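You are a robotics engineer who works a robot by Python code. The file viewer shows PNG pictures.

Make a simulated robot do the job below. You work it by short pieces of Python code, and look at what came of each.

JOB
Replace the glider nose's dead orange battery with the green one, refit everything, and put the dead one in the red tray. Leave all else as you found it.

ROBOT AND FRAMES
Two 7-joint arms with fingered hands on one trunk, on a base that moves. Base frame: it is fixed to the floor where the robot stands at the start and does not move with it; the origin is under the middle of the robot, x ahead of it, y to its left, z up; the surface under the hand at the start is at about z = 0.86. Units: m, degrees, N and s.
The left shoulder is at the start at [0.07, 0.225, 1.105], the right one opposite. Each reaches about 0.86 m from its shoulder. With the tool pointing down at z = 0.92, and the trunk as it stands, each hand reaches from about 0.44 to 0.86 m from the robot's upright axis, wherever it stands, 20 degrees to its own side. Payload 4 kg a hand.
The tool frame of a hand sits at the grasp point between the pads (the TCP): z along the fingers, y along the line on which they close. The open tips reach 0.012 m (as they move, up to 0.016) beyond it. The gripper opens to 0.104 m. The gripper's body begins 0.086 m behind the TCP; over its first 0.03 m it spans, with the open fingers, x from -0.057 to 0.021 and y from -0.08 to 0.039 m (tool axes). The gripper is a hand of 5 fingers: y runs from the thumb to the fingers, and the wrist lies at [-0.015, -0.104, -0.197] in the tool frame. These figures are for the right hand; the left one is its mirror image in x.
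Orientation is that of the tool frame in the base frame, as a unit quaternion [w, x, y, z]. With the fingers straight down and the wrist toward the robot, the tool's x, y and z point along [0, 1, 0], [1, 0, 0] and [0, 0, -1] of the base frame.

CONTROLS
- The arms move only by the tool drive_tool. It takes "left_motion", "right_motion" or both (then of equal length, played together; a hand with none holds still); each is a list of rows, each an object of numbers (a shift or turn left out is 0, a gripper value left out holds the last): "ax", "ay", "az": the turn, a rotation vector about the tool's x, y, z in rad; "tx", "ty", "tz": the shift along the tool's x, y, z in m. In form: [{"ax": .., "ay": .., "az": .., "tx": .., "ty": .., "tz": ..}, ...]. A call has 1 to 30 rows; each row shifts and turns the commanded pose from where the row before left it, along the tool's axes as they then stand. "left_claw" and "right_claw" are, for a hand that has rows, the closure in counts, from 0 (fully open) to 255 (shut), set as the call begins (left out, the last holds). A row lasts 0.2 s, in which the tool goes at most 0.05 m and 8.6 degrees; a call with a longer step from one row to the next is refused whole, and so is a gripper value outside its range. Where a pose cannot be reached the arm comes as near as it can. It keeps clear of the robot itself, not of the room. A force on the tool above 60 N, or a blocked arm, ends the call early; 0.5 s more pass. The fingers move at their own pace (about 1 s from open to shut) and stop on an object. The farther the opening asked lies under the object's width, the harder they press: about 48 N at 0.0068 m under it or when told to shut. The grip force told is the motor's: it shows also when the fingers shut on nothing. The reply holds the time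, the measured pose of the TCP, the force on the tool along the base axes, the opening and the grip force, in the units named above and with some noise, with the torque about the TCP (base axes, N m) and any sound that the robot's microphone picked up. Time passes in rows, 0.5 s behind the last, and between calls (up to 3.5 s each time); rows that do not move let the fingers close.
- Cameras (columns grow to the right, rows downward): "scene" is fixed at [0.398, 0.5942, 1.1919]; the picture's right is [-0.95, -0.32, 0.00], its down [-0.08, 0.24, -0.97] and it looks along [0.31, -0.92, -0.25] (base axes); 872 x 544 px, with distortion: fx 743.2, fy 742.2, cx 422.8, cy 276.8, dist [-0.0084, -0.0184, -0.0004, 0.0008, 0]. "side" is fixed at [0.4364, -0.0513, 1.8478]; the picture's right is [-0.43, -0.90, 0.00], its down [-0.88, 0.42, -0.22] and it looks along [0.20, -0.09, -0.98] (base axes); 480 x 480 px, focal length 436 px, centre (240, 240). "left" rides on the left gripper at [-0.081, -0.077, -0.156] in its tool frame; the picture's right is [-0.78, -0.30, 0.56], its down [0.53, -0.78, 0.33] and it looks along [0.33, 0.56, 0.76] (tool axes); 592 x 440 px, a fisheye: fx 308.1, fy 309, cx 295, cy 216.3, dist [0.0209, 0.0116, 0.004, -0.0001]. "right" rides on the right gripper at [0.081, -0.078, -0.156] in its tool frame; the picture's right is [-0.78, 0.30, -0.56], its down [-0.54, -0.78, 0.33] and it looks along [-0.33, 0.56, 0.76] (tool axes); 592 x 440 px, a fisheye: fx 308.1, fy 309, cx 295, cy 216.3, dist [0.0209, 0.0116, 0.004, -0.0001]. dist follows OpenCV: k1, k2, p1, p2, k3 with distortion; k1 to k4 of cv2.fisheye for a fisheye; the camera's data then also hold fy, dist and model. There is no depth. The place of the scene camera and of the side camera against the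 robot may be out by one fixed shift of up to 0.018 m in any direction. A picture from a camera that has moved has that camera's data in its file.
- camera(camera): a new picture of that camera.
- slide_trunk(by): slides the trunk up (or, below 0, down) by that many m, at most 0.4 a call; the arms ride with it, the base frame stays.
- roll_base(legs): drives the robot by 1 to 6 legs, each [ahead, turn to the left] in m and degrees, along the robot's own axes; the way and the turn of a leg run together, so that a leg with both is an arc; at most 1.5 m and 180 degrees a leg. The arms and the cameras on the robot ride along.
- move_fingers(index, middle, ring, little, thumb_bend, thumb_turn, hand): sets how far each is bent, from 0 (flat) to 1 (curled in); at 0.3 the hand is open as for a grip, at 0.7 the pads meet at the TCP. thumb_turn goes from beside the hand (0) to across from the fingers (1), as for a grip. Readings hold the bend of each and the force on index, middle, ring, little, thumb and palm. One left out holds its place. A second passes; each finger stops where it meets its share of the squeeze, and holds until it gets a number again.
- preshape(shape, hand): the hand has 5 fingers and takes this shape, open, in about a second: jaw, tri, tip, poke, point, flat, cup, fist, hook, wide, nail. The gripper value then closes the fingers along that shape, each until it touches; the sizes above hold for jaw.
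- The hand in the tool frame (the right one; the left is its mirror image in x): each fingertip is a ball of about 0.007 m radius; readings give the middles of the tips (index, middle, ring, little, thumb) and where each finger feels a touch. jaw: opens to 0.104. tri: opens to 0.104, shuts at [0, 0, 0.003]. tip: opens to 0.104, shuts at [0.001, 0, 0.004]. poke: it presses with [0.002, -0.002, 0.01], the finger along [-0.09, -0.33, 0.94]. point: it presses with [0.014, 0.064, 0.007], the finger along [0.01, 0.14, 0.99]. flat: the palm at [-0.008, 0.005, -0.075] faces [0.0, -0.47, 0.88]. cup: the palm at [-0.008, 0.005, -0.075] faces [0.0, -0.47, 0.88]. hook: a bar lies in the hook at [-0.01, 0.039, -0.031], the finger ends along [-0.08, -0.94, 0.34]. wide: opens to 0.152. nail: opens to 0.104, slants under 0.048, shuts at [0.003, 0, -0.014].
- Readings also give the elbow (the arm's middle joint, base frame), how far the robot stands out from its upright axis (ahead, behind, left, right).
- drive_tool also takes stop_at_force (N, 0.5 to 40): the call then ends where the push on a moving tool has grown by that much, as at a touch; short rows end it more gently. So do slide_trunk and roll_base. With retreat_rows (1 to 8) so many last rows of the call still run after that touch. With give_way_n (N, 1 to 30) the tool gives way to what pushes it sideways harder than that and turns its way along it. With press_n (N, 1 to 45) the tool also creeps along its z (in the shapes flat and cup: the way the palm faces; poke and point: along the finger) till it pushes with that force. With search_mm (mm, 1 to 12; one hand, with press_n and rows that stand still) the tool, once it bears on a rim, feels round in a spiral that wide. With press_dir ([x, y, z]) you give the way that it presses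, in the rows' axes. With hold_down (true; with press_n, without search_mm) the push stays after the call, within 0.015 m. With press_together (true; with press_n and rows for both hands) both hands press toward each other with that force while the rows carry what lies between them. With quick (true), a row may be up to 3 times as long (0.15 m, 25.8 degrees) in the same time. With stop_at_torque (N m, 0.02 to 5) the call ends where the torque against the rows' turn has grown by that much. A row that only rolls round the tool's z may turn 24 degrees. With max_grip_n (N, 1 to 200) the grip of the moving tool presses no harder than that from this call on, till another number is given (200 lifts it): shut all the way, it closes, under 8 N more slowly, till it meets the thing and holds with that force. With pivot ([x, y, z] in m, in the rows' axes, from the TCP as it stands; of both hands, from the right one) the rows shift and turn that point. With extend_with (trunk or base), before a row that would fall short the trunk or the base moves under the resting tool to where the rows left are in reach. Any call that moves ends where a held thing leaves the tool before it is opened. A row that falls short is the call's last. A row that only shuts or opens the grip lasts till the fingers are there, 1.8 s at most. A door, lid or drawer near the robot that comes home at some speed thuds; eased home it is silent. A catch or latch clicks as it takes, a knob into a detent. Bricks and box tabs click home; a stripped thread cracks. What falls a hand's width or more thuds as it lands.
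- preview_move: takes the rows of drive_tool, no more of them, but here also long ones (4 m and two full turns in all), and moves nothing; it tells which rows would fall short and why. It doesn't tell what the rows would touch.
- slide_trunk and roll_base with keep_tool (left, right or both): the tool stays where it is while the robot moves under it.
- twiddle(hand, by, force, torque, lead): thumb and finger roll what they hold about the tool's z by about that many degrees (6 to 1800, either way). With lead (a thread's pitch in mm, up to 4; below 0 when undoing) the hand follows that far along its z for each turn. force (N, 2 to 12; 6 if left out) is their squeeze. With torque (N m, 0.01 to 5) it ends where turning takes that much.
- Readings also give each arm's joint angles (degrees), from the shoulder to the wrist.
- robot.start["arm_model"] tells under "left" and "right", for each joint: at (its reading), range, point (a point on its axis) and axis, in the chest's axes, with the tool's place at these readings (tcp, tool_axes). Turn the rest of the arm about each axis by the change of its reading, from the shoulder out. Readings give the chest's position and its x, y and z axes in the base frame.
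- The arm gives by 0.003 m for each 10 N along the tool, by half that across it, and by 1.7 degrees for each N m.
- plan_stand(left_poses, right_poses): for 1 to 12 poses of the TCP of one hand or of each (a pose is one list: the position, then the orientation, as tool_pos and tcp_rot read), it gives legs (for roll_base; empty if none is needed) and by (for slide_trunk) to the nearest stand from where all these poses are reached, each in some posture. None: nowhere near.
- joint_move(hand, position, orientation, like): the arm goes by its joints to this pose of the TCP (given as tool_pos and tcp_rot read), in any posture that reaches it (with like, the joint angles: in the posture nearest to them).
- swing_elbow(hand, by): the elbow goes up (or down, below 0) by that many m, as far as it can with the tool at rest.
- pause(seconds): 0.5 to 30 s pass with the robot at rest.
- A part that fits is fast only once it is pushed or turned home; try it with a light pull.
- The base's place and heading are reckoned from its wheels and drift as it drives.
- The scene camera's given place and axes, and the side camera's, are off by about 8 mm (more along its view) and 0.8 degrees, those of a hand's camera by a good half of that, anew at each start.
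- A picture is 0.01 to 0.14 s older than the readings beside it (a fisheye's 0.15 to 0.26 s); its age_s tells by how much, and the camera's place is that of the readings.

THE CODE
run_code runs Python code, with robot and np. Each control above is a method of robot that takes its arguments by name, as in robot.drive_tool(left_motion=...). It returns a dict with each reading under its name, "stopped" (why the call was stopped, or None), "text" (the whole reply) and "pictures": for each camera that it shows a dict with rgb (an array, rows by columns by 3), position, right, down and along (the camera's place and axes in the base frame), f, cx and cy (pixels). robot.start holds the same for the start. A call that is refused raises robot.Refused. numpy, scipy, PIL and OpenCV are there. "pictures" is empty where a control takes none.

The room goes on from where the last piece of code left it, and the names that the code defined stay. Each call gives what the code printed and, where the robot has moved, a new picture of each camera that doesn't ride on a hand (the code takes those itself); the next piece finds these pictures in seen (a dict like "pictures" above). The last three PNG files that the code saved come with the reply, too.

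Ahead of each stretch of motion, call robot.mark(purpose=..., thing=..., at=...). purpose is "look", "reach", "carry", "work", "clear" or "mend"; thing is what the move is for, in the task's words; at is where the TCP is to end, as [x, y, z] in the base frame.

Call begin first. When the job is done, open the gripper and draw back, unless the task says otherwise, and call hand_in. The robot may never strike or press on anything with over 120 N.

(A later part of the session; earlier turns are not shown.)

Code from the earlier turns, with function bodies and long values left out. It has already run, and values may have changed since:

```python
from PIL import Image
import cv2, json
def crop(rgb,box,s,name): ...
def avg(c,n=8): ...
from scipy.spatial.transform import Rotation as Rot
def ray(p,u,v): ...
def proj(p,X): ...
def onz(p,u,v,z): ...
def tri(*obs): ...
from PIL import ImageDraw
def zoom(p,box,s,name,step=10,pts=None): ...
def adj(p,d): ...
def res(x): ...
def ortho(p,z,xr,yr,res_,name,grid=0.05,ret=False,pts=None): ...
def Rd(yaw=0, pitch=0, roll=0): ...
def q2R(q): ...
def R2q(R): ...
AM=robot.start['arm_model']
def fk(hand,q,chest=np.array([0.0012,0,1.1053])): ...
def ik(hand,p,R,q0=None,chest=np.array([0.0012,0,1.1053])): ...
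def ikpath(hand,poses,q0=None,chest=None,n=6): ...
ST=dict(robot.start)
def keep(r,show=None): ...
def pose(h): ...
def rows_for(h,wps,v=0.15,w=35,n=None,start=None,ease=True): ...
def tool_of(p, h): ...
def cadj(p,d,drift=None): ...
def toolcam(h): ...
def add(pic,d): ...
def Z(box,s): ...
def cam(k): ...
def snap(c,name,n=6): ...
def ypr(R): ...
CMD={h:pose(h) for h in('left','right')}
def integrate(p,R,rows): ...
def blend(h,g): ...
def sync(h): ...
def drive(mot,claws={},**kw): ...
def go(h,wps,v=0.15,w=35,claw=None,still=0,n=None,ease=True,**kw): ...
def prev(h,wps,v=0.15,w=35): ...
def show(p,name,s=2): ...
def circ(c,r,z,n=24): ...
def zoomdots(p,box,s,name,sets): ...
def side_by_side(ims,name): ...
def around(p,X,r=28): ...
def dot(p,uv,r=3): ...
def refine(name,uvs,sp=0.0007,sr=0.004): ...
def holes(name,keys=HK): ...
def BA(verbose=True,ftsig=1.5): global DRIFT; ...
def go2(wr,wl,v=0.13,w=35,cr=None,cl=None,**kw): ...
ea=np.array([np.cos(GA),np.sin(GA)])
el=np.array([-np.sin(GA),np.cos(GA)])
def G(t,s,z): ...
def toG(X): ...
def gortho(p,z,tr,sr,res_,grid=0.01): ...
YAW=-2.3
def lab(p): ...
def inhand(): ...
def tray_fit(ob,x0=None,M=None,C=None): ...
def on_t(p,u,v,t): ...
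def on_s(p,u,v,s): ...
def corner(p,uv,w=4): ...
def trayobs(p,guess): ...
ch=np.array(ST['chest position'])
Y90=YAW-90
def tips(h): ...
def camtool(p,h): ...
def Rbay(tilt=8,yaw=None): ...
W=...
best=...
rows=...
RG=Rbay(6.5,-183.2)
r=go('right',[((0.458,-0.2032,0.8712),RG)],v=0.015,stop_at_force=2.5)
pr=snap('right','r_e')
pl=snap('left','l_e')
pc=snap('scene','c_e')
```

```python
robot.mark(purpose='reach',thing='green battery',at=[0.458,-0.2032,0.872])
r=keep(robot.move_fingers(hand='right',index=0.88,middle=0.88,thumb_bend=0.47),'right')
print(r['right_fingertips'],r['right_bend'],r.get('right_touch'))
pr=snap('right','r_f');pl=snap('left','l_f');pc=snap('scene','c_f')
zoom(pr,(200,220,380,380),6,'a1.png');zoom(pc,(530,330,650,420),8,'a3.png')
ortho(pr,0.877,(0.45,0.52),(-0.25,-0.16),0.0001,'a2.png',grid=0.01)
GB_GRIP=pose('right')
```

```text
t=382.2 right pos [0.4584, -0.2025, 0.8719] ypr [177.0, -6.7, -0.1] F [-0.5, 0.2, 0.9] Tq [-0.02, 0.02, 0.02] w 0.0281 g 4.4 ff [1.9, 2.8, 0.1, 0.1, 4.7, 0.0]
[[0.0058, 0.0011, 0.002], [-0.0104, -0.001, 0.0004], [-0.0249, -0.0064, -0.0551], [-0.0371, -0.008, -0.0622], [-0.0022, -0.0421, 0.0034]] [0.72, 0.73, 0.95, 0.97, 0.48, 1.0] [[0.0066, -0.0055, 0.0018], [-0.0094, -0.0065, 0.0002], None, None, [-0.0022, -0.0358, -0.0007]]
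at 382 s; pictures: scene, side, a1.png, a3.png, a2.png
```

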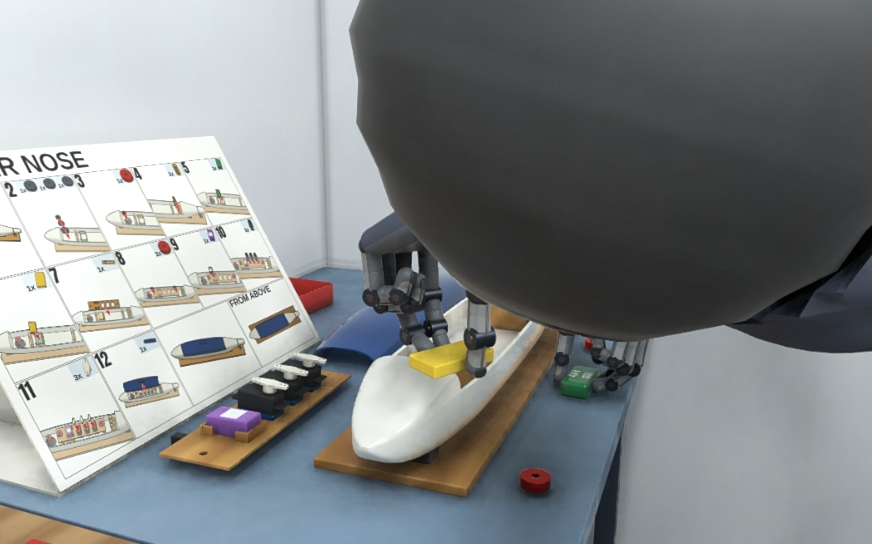

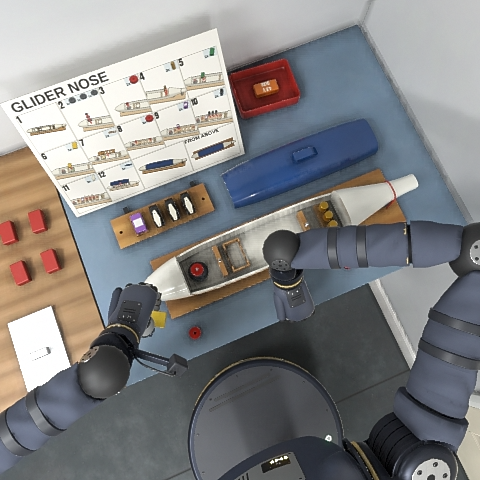

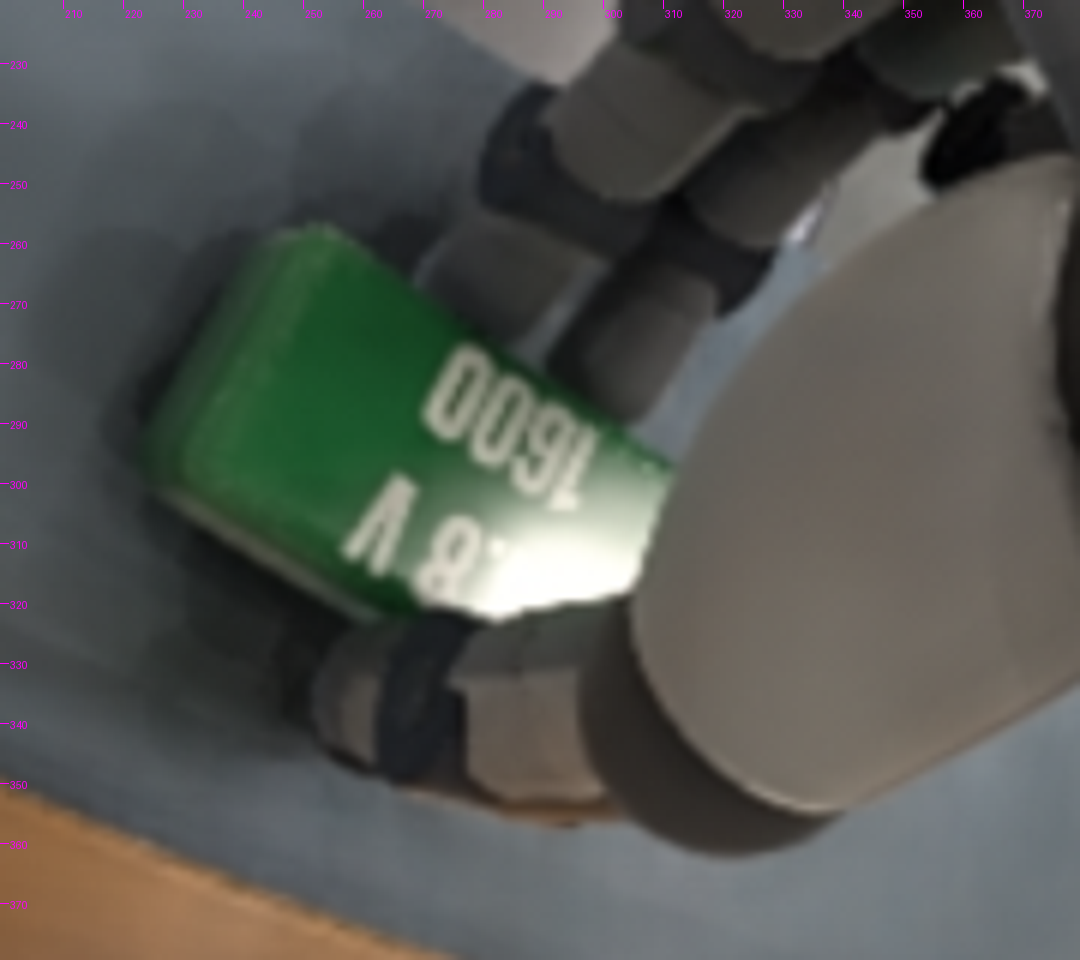

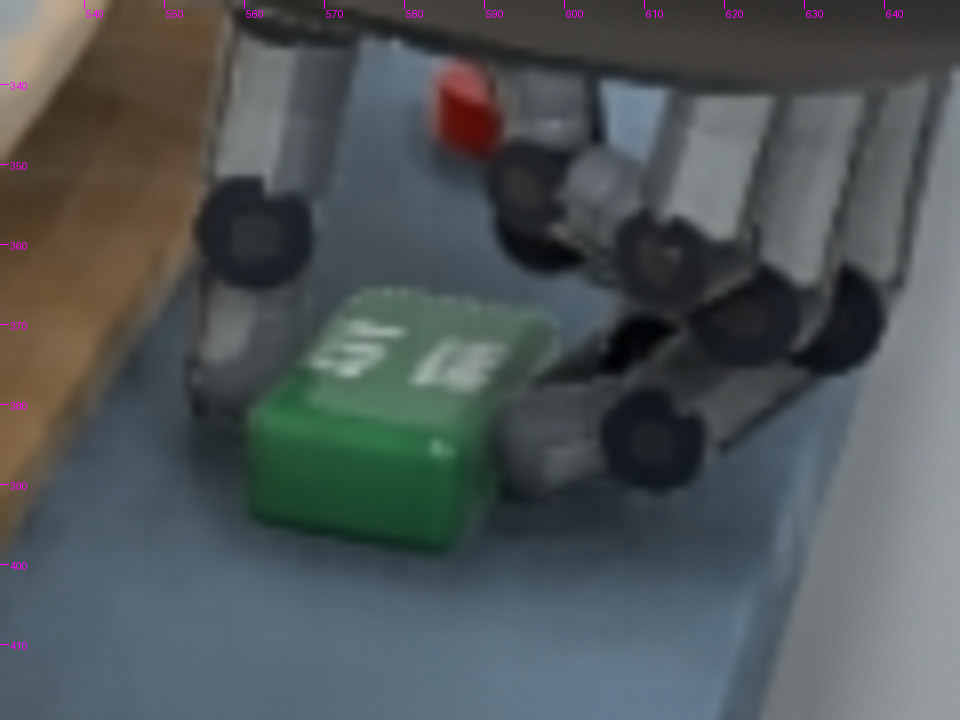

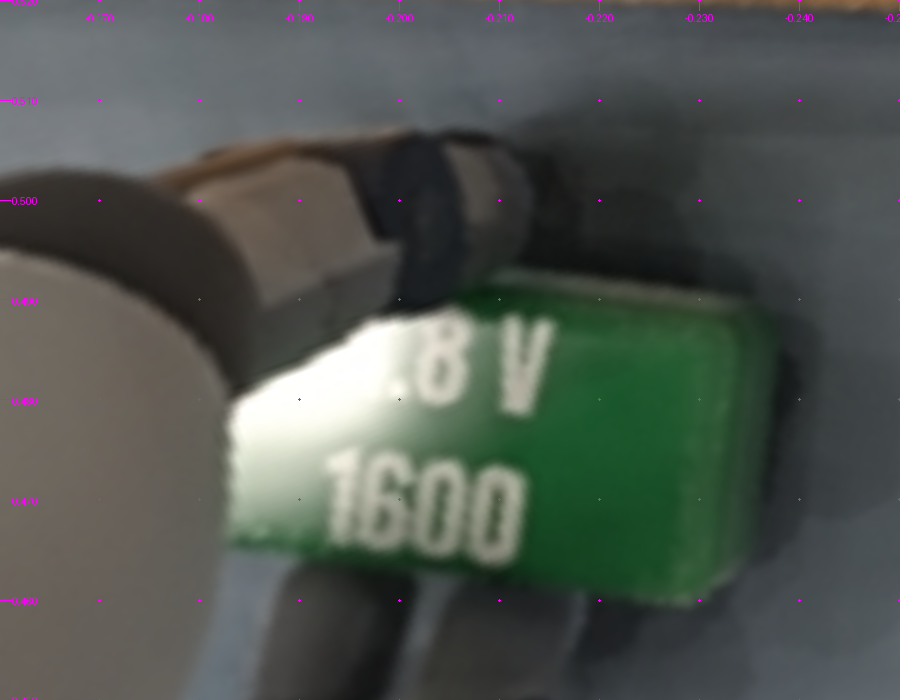

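```python
c=robot.camera(camera='right');print({k:c[k] for k in c if 'force' in k or 'bend' in k})
sync('right')
RB=Rbay(6.8,Y90+3.5)
W=[((0.4584,-0.2025,0.895),RG),((0.48,-0.198,0.965),Rbay(6.6,-165)),(G(-0.025,0.036,0.985),Rbay(6.8,-105)),(G(0.0,0.042,0.955),RB)]
prev('right',W,v=0.1,w=32)
```

```text
{}
every row is in reach
right fingertips at the last pose, as now bent (base frame): [[0.601, -0.15, 0.954], [0.585, -0.148, 0.956], [0.57, -0.149, 1.011], [0.558, -0.149, 1.018], [0.592, -0.107, 0.958]]
at 382 s; pictures: scene, side
```

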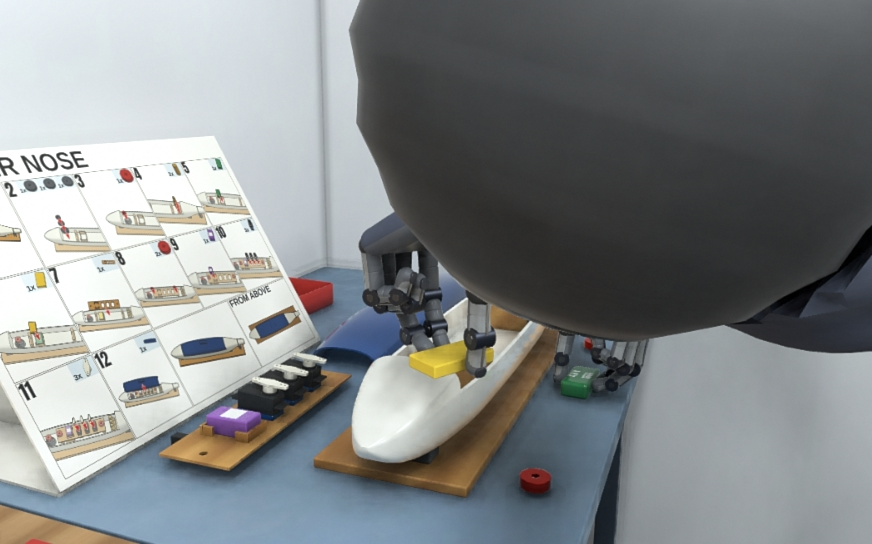

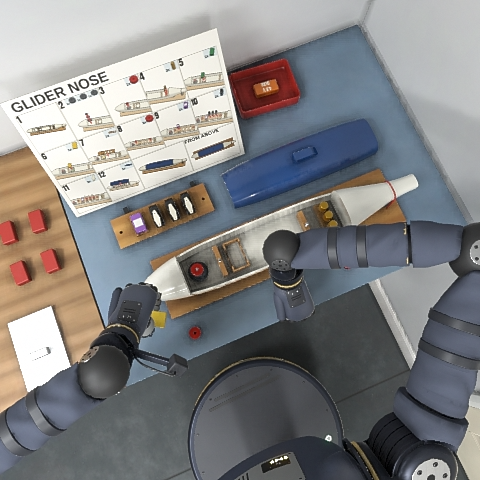

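```python
robot.mark(purpose='carry',thing='green battery',at=[float(x) for x in G(0.0,0.042,0.955)])
r=go('right',W[:1],v=0.04)
print(r['right_fingertips'],r.get('right_touch'))
pr=snap('right','r_g',3)
zoom(pr,(200,220,380,380),6,'a1.png')
if r['right_grasp_force']>4 and abs(r['right_width']-0.028)<0.004 and not r['stopped']:
    r=go('right',W[1:],v=0.1,w=30)
    print(r['right_fingertips'],r.get('right_touch'),toG(pose('right')[0]))
    pr=snap('right','r_h');pl=snap('left','l_h');pc=snap('scene','c_h')
    zoom(pr,(160,200,380,400),5,'a2.png');show(pl,'a3.png')
```

```text
t=383.2 right pos [0.4591, -0.2031, 0.8962] ypr [176.3, -6.6, -0.2] F [-0.1, -0.5, -0.7] Tq [0.0, 0.03, 0.05] w 0.0282 g 5.1 ff [1.9, 3.1, 0.1, 0.1, 5.0, 0.0]
   > right joints allow a turn about the tool's z of: [110.0, -120.0]
[[0.0058, 0.0011, 0.002], [-0.0101, -0.001, -0.0013], [-0.0249, -0.0064, -0.0551], [-0.0371, -0.008, -0.0622], [-0.0017, -0.0418, 0.0042]] [[0.0065, -0.0049, 0.0028], [-0.0103, -0.0074, 0.0001], None, None, [-0.0016, -0.0365, -0.0005]]
t=387.3 right pos [0.5934, -0.1479, 0.9555] ypr [-88.6, -6.9, 0.2] F [-0.5, 0.5, -1.0] Tq [-0.01, -0.02, -0.04] w 0.0281 g 5.2 ff [1.8, 3.0, 0.0, 0.0, 4.9, 0.0]
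   > right joints allow a turn about the tool's z of: [210.0, -130.0]
[[0.0058, 0.0011, 0.002], [-0.0101, -0.001, -0.0013], [-0.0249, -0.0064, -0.0551], [-0.0371, -0.008, -0.0622], [-0.0017, -0.0418, 0.0042]] [[0.0059, -0.0043, 0.0026], [-0.0096, -0.0073, -0.0001], None, None, [-0.001, -0.036, -0.0006]] [-0.0012  0.0416  0.9555]
at 387 s; pictures: scene, side, a1.png, a2.png, a3.png
```

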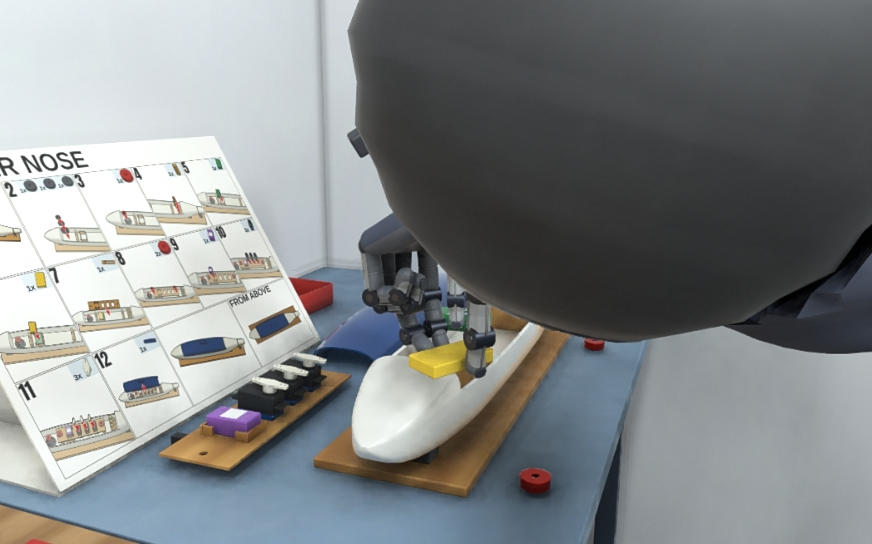

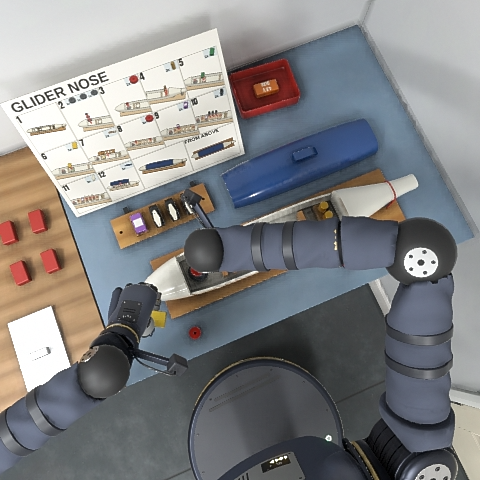

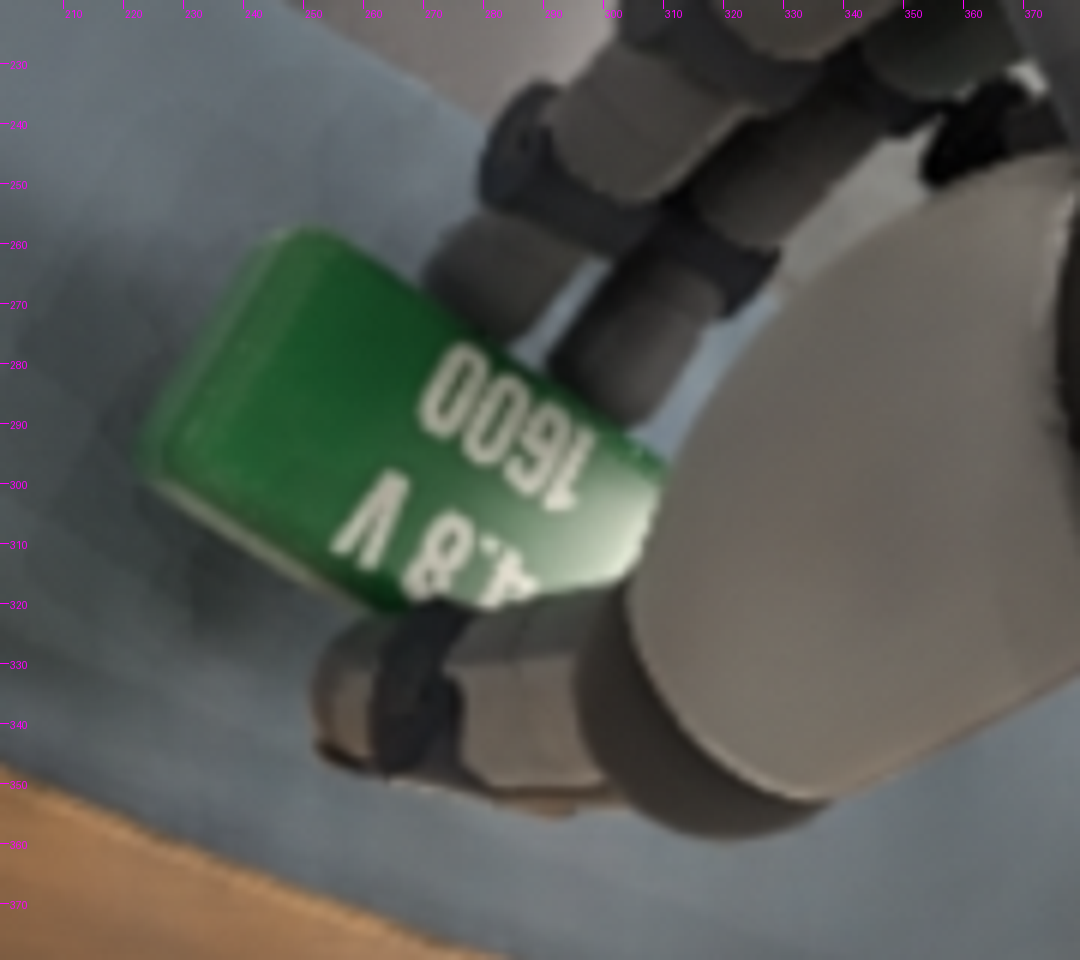

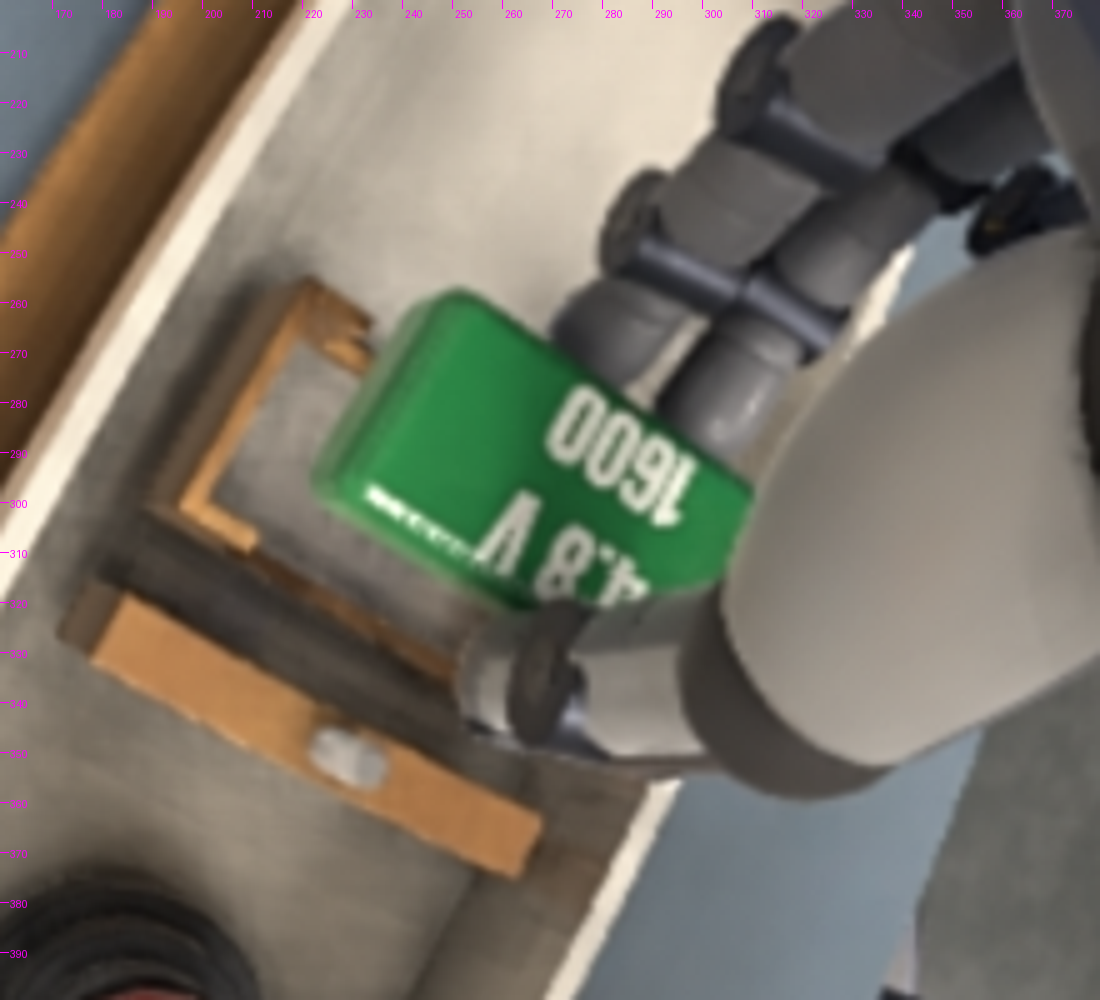

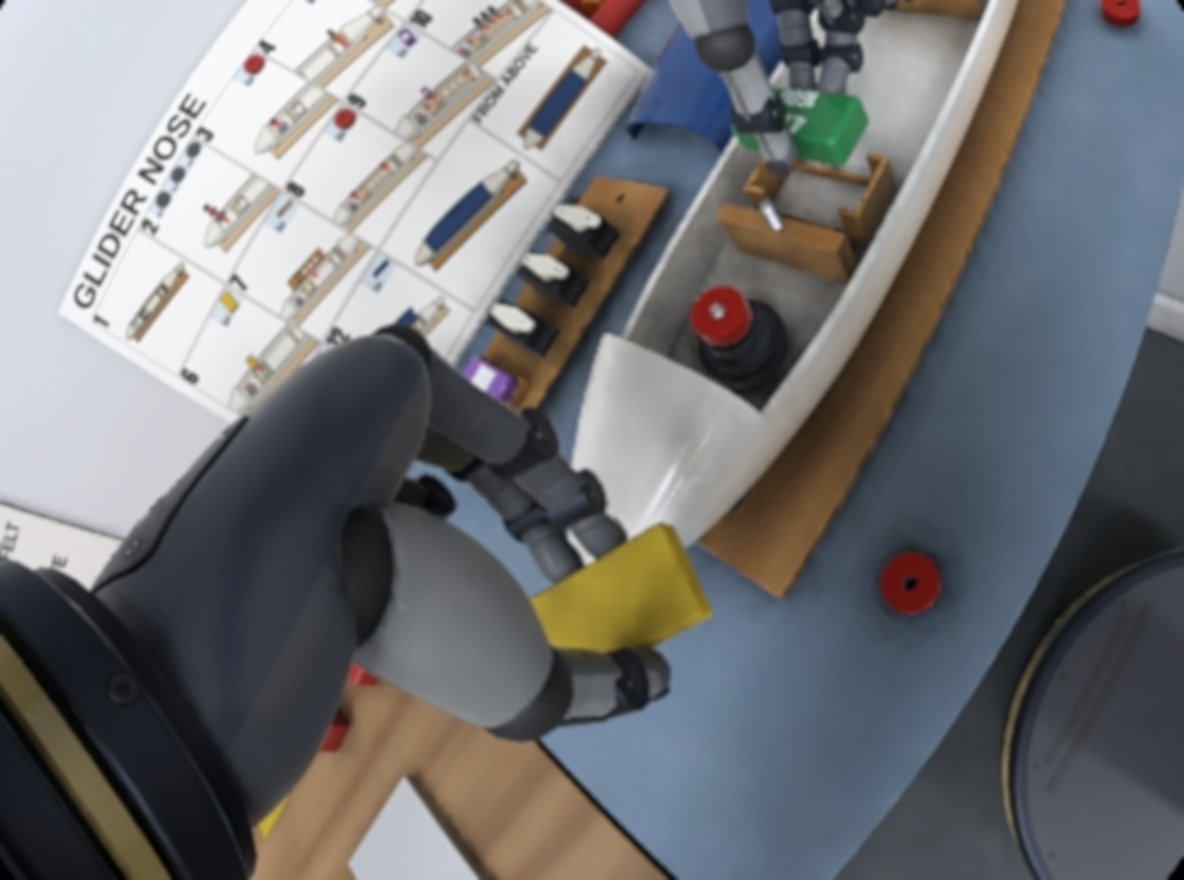

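```python
def green_mask(p):
    a=p['rgb'].astype(float);return (a[...,1]>a[...,0]*1.25+4)&(a[...,1]>a[...,2]*1.12+2)
def rbox(h=(0.0285,0.0145,0.008),r=0.0025,n=8):
    # points on a rounded box
    pts=[]
    u=np.array([[np.cos(a)*np.cos(b),np.sin(a)*np.cos(b),np.sin(b)] for a in np.linspace(0,2*np.pi,24,endpoint=False) for b in np.linspace(-np.pi/2,np.pi/2,9)])
    for sx in(-1,1):
        for sy in(-1,1):
            for sz in(-1,1): pts.append((np.array(h)-r)*[sx,sy,sz]+r*u)
    return np.vstack(pts)
def draw_hull(p,P,box,s,col=(255,0,0),im=None):
    if im is None:
        im=Image.fromarray(p['rgb']).crop(box);im=im.resize((int(im.width*s),int(im.height*s)),Image.BICUBIC)
    uv=proj(p,P).astype(np.float32);hh=cv2.convexHull(uv)[:,0]
    d=ImageDraw.Draw(im);q=[((u+.5-box[0])*s,(v+.5-box[1])*s) for u,v in hh];d.line(q+q[:1],fill=col);return im
pe,pd_,pf=cam('r_e'),cam('r_d'),cam('r_f')
def boxP(c,yaw,h=(0.0285,0.0145,0.008),r=0.0025): return np.array(c)+rbox(h,r)@Rot.from_euler('z',yaw,degrees=True).as_matrix().T
P=boxP((0.4807,-0.2028,0.869),-93.2)
a=draw_hull(pd_,P,(190,255,290,335),7);b=draw_hull(pe,P,(210,250,330,345),6)
im=Image.new('RGB',(a.width+b.width,max(a.height,b.height)));im.paste(a,(0,0));im.paste(b,(a.width,0));im.save('a1.png')
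a=draw_hull(cam('l_d'),P,(505,50,575,120),8);b=draw_hull(cam('c_b'),P,(550,355,605,405),11)
im=Image.new('RGB',(a.width+b.width,max(a.height,b.height)));im.paste(a,(0,0));im.paste(b,(a.width,0));im.save('a2.png')
zoom(cam('l_h'),(355,30,455,130),10,'a3.png')
```

```text
at 387 s; pictures: a1.png, a2.png, a3.png
```

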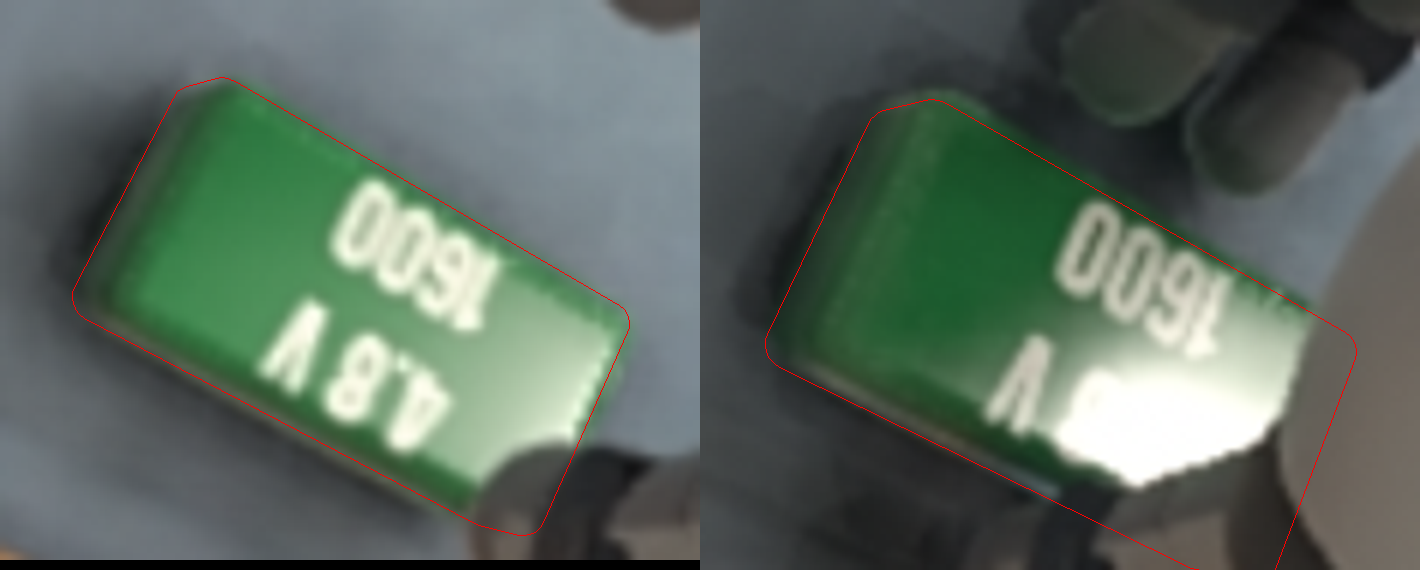

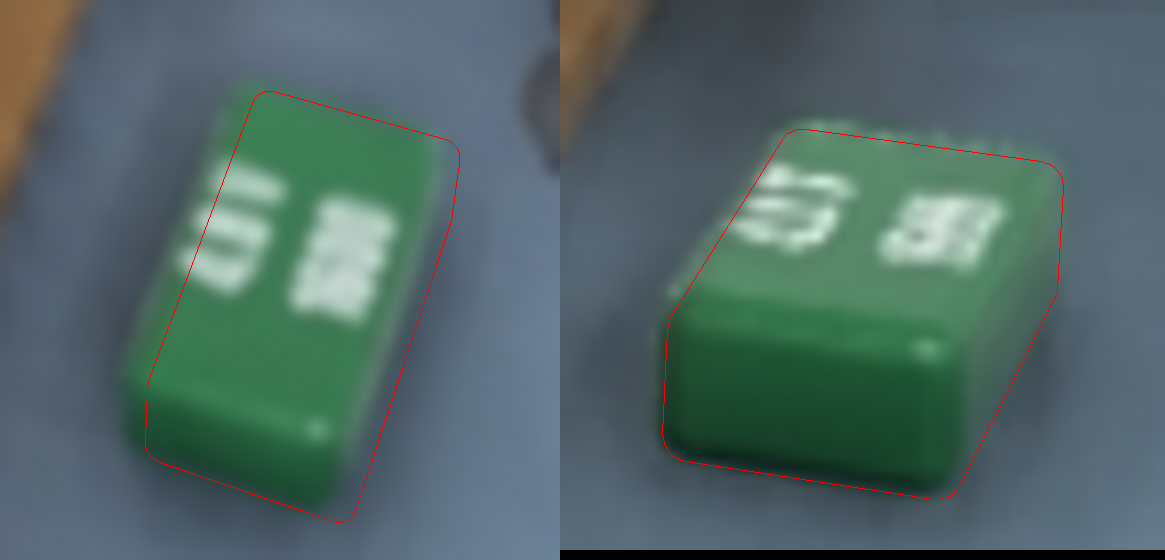

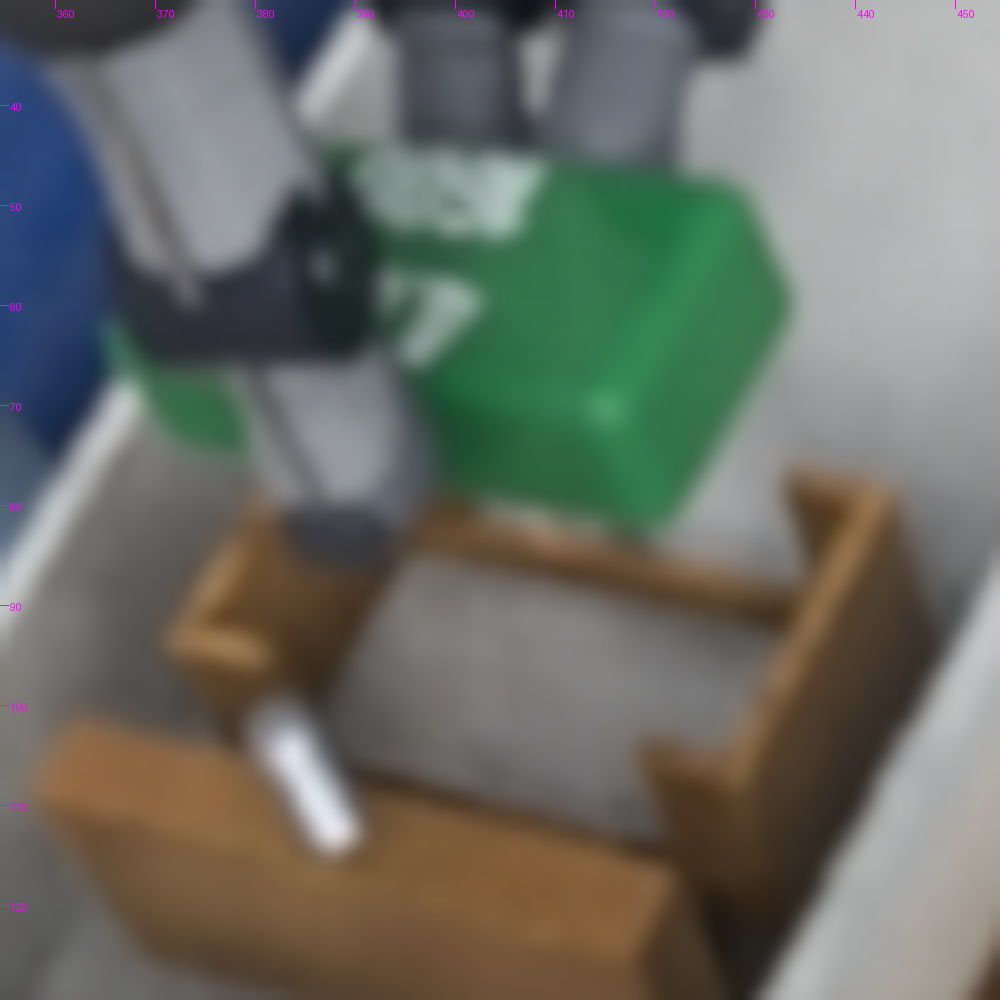

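```python
prh,plh=cam('r_h'),cam('l_h')
pt,Rt=pose('right');print(toG(pt))
def pocket_lines(dt=0,ds=0):
    L=[]
    t0,s0=-0.0002+dt,0.063+ds
    for sg in(-1,1):
        L.append([G(t0+sg*0.0205,s0-0.016,0.919),G(t0+sg*0.0293,s0-0.016,0.919),G(t0+sg*0.0293,s0+0.016,0.919),G(t0+sg*0.0205,s0+0.016,0.919)])
    return L
def draw_lines(p,L,box,s,im,col=(0,255,255)):
    d=ImageDraw.Draw(im)
    for l in L:
        uv=proj(p,np.array(l));d.line([((u+.5-box[0])*s,(v+.5-box[1])*s) for u,v in uv],fill=col)
    return im
RGf=np.array([[ea[0],el[0],0],[ea[1],el[1],0],[0,0,1]])
def batP(x,h=(0.0285,0.0145,0.008)):
    return G(*x[:3])+rbox(h)@(RGf@Rot.from_rotvec(np.radians(x[3:6])).as_matrix()).T
x0=np.array([-0.0025,0.061,0.952,0,0,0])
b1=(185,245,325,345);b2=(355,35,455,115)
draw_lines(prh,pocket_lines(),b1,9,draw_hull(prh,batP(x0),b1,9)).save('a1.png')
draw_lines(plh,pocket_lines(),b2,11,draw_hull(plh,batP(x0),b2,11)).save('a2.png')
```

```text
[-0.0012  0.0416  0.9555]
at 387 s; pictures: a1.png, a2.png
```

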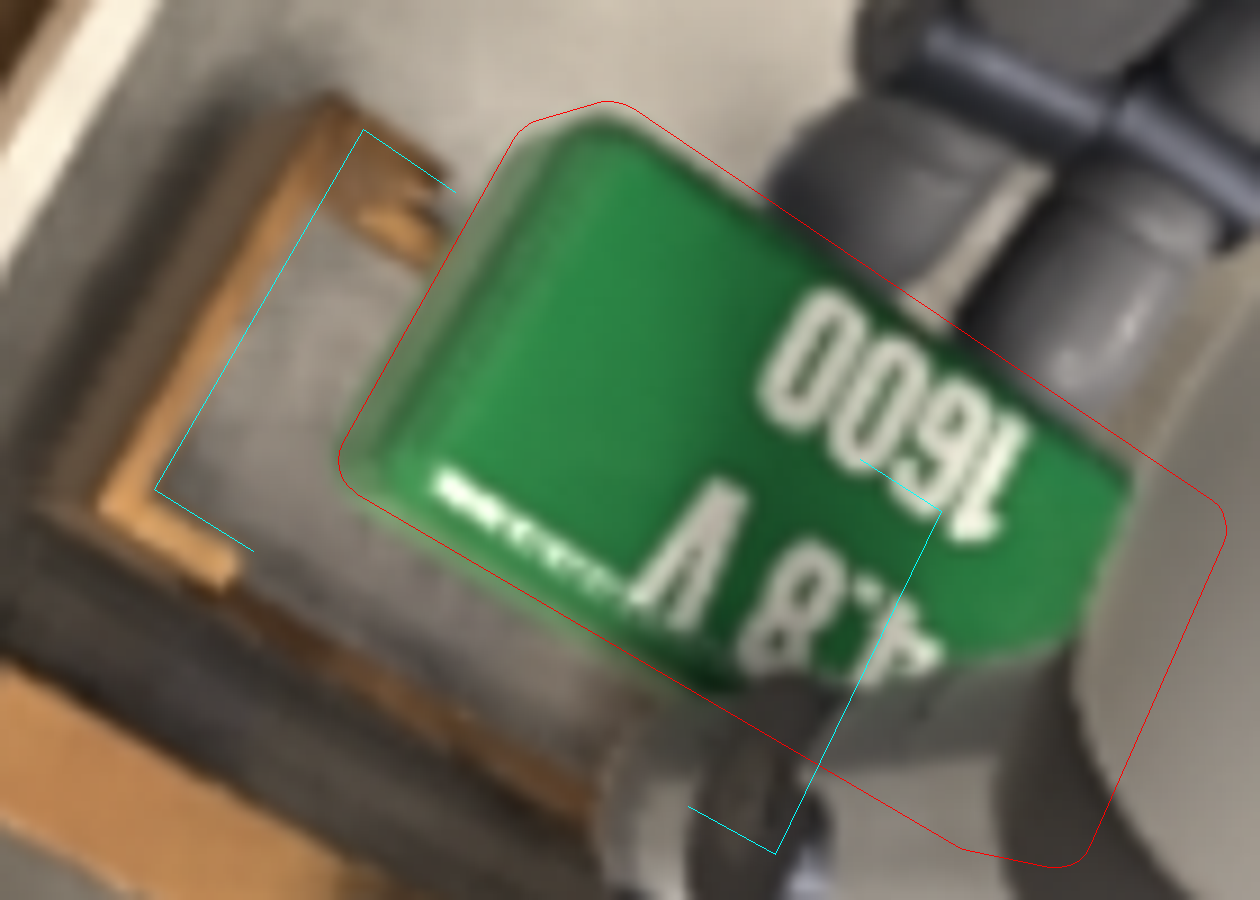

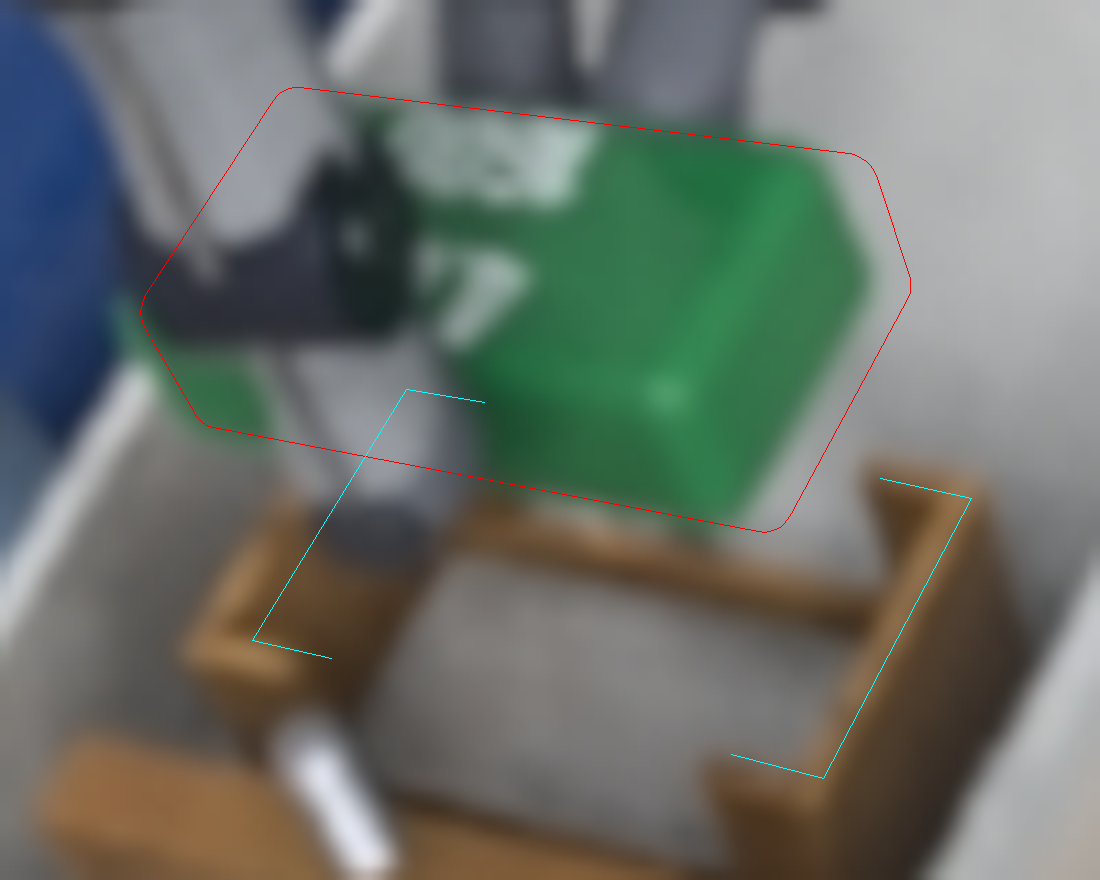

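```python
from scipy.optimize import least_squares
def zi(b,s,pts): return np.array([((x/s)+b[0]-.5,(y/s)+b[1]-.5) for x,y in pts])
S1=zi(b1,9,[(640,130),(720,185),(760,212),(900,305),(1110,455),(600,112),(530,150),(490,195),(445,265),(375,375),(345,440),(380,530),(480,590),(560,637),(640,680)])
S2=zi(b2,11,[(400,105),(600,122),(780,135),(830,180),(870,270),(840,345),(790,430),(745,510),(700,540),(600,520),(500,500),(250,445),(200,438),(160,390),(120,315)])+[2.4,-0.2]
def sd(p,P,S):
    hh=cv2.convexHull((proj(p,P)*100).astype(np.float32))
    return np.array([cv2.pointPolygonTest(hh,(float(u*100),float(v*100)),True)/100 for u,v in S])
def fitb(views,x0,fn,prior=None):
    f=lambda y:np.concatenate([w*sd(p,fn(np.r_[y[:3]/1000,y[3:]]),S) for p,S,w in views]+[0.05*(y[3:]-x0[3:])])
    s=least_squares(f,np.r_[x0[:3]*1000,x0[3:]],diff_step=None,x_scale=1,jac=lambda y:np.stack([(f(y+0.1*e)-f(y-0.1*e))/0.2 for e in np.eye(6)],1))
    return np.r_[s.x[:3]/1000,s.x[3:]],np.std(s.fun)
for h in [(0.0285,0.0145,0.008),(0.028,0.0145,0.008),(0.028,0.015,0.008),(0.028,0.0145,0.0075)]:
    x,e=fitb([(prh,S1,1),(plh,S2,0.7)],x0,lambda x:batP(x,h));print(h,np.round(x[:3],4),np.round(x[3:],1),e)
xb,e=fitb([(prh,S1,1),(plh,S2,0.7)],x0,lambda x:batP(x,(0.028,0.0145,0.008)))
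draw_hull(prh,batP(xb,(0.028,0.0145,0.008)),b1,9).save('a1.png')
```

```text
(0.0285, 0.0145, 0.008) [-0.0024  0.0627  0.9533] [-1.3  3.9 -1.9] 0.411900571656752
(0.028, 0.0145, 0.008) [-0.0021  0.0624  0.9528] [-0.6  3.  -1.3] 0.42966327168803375
(0.028, 0.015, 0.008) [-0.0021  0.0625  0.9529] [-5.7  2.6 -1.2] 0.44088304758816743
(0.028, 0.0145, 0.0075) [-0.0021  0.0624  0.9528] [-1.5  2.1 -1.1] 0.465366281732219
at 387 s; pictures: a1.png
```

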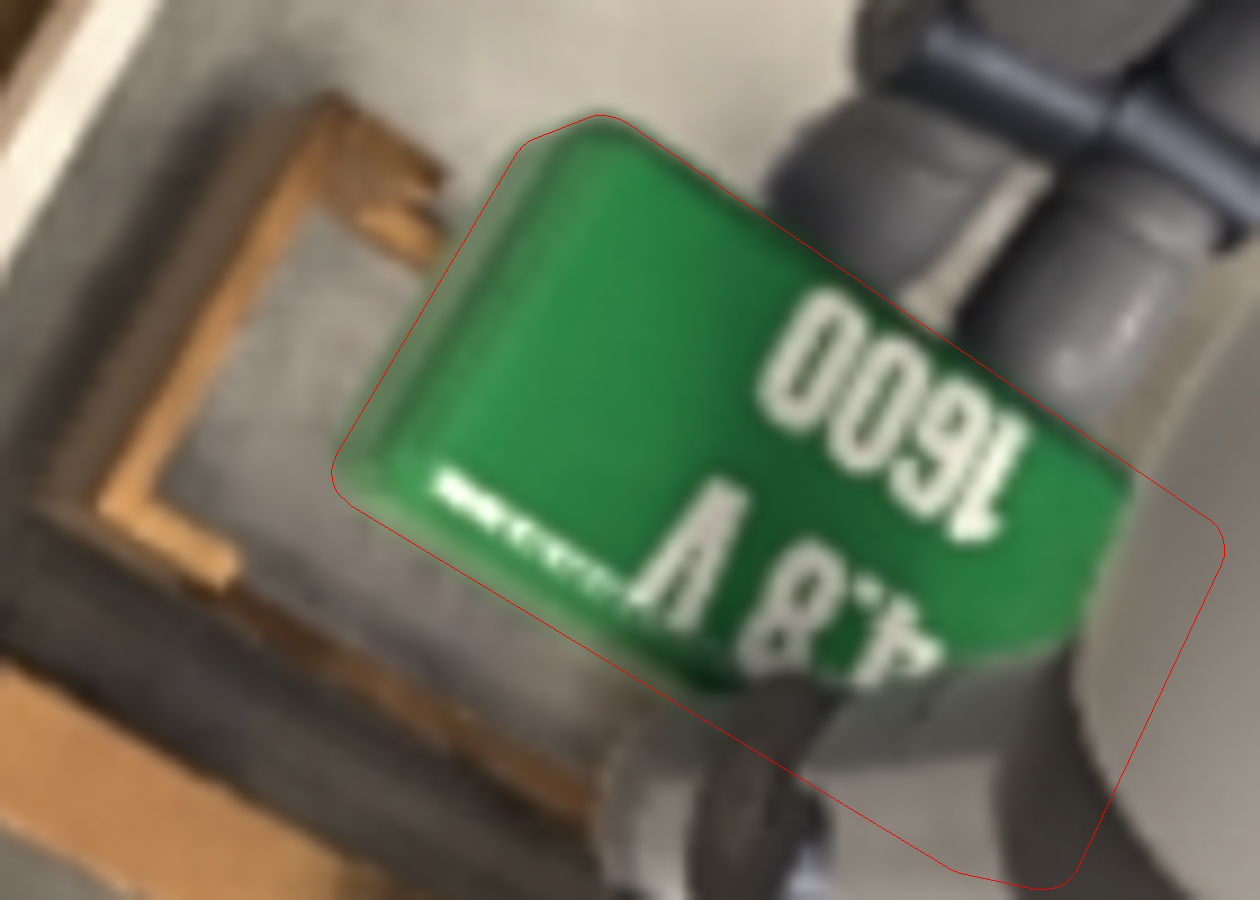

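```python
pt,Rt=CMD['right'];pm,Rm=pose('right')
cb=G(-0.0021,0.0625,0.953)
dR=RGf@Rot.from_rotvec(np.radians([2,-2.5,1.2])).as_matrix()@RGf.T
def bat_tcp(z,dt=0,ds=0): return G(-0.0002+dt,0.063+ds,z)+dR@(pt-cb)
RB2=dR@Rt
print(toG(pt),toG(bat_tcp(0.931)),ypr(RB2))
robot.mark(purpose='carry',thing='green battery into its pocket',at=[float(x) for x in bat_tcp(0.904)])
r=go('right',[(bat_tcp(0.940),RB2),(bat_tcp(0.9305),RB2)],v=0.03)
print(toG(pose('right')[0]))
pr=snap('right','r_i');pl=snap('left','l_i')
xx=np.array([-0.0002,0.063,0.9305,0,0,0]);H=(0.028,0.0145,0.008)
b1=(185,240,335,365);b2=(355,45,465,135)
draw_lines(pr,pocket_lines(),b1,8,draw_hull(pr,batP(xx,H),b1,8)).save('a1.png')
draw_lines(pl,pocket_lines(),b2,10,draw_hull(pl,batP(xx,H),b2,10)).save('a2.png')
```

```text
[-4.000e-04  4.190e-02  9.552e-01] [0.0018 0.0423 0.9325] [-87.2, -8.6, 2.7]
t=388.7 right pos [0.5978, -0.1477, 0.9316] ypr [-87.5, -8.8, 2.6] F [0.3, 0.0, -0.8] Tq [-0.03, 0.01, -0.02] w 0.0281 g 5.4 ff [1.9, 3.1, 0.1, 0.0, 4.8, 0.0]
   > right joints allow a turn about the tool's z of: [210.0, -120.0]
[0.0032 0.042  0.9316]
at 389 s; pictures: scene, side, a1.png, a2.png
```

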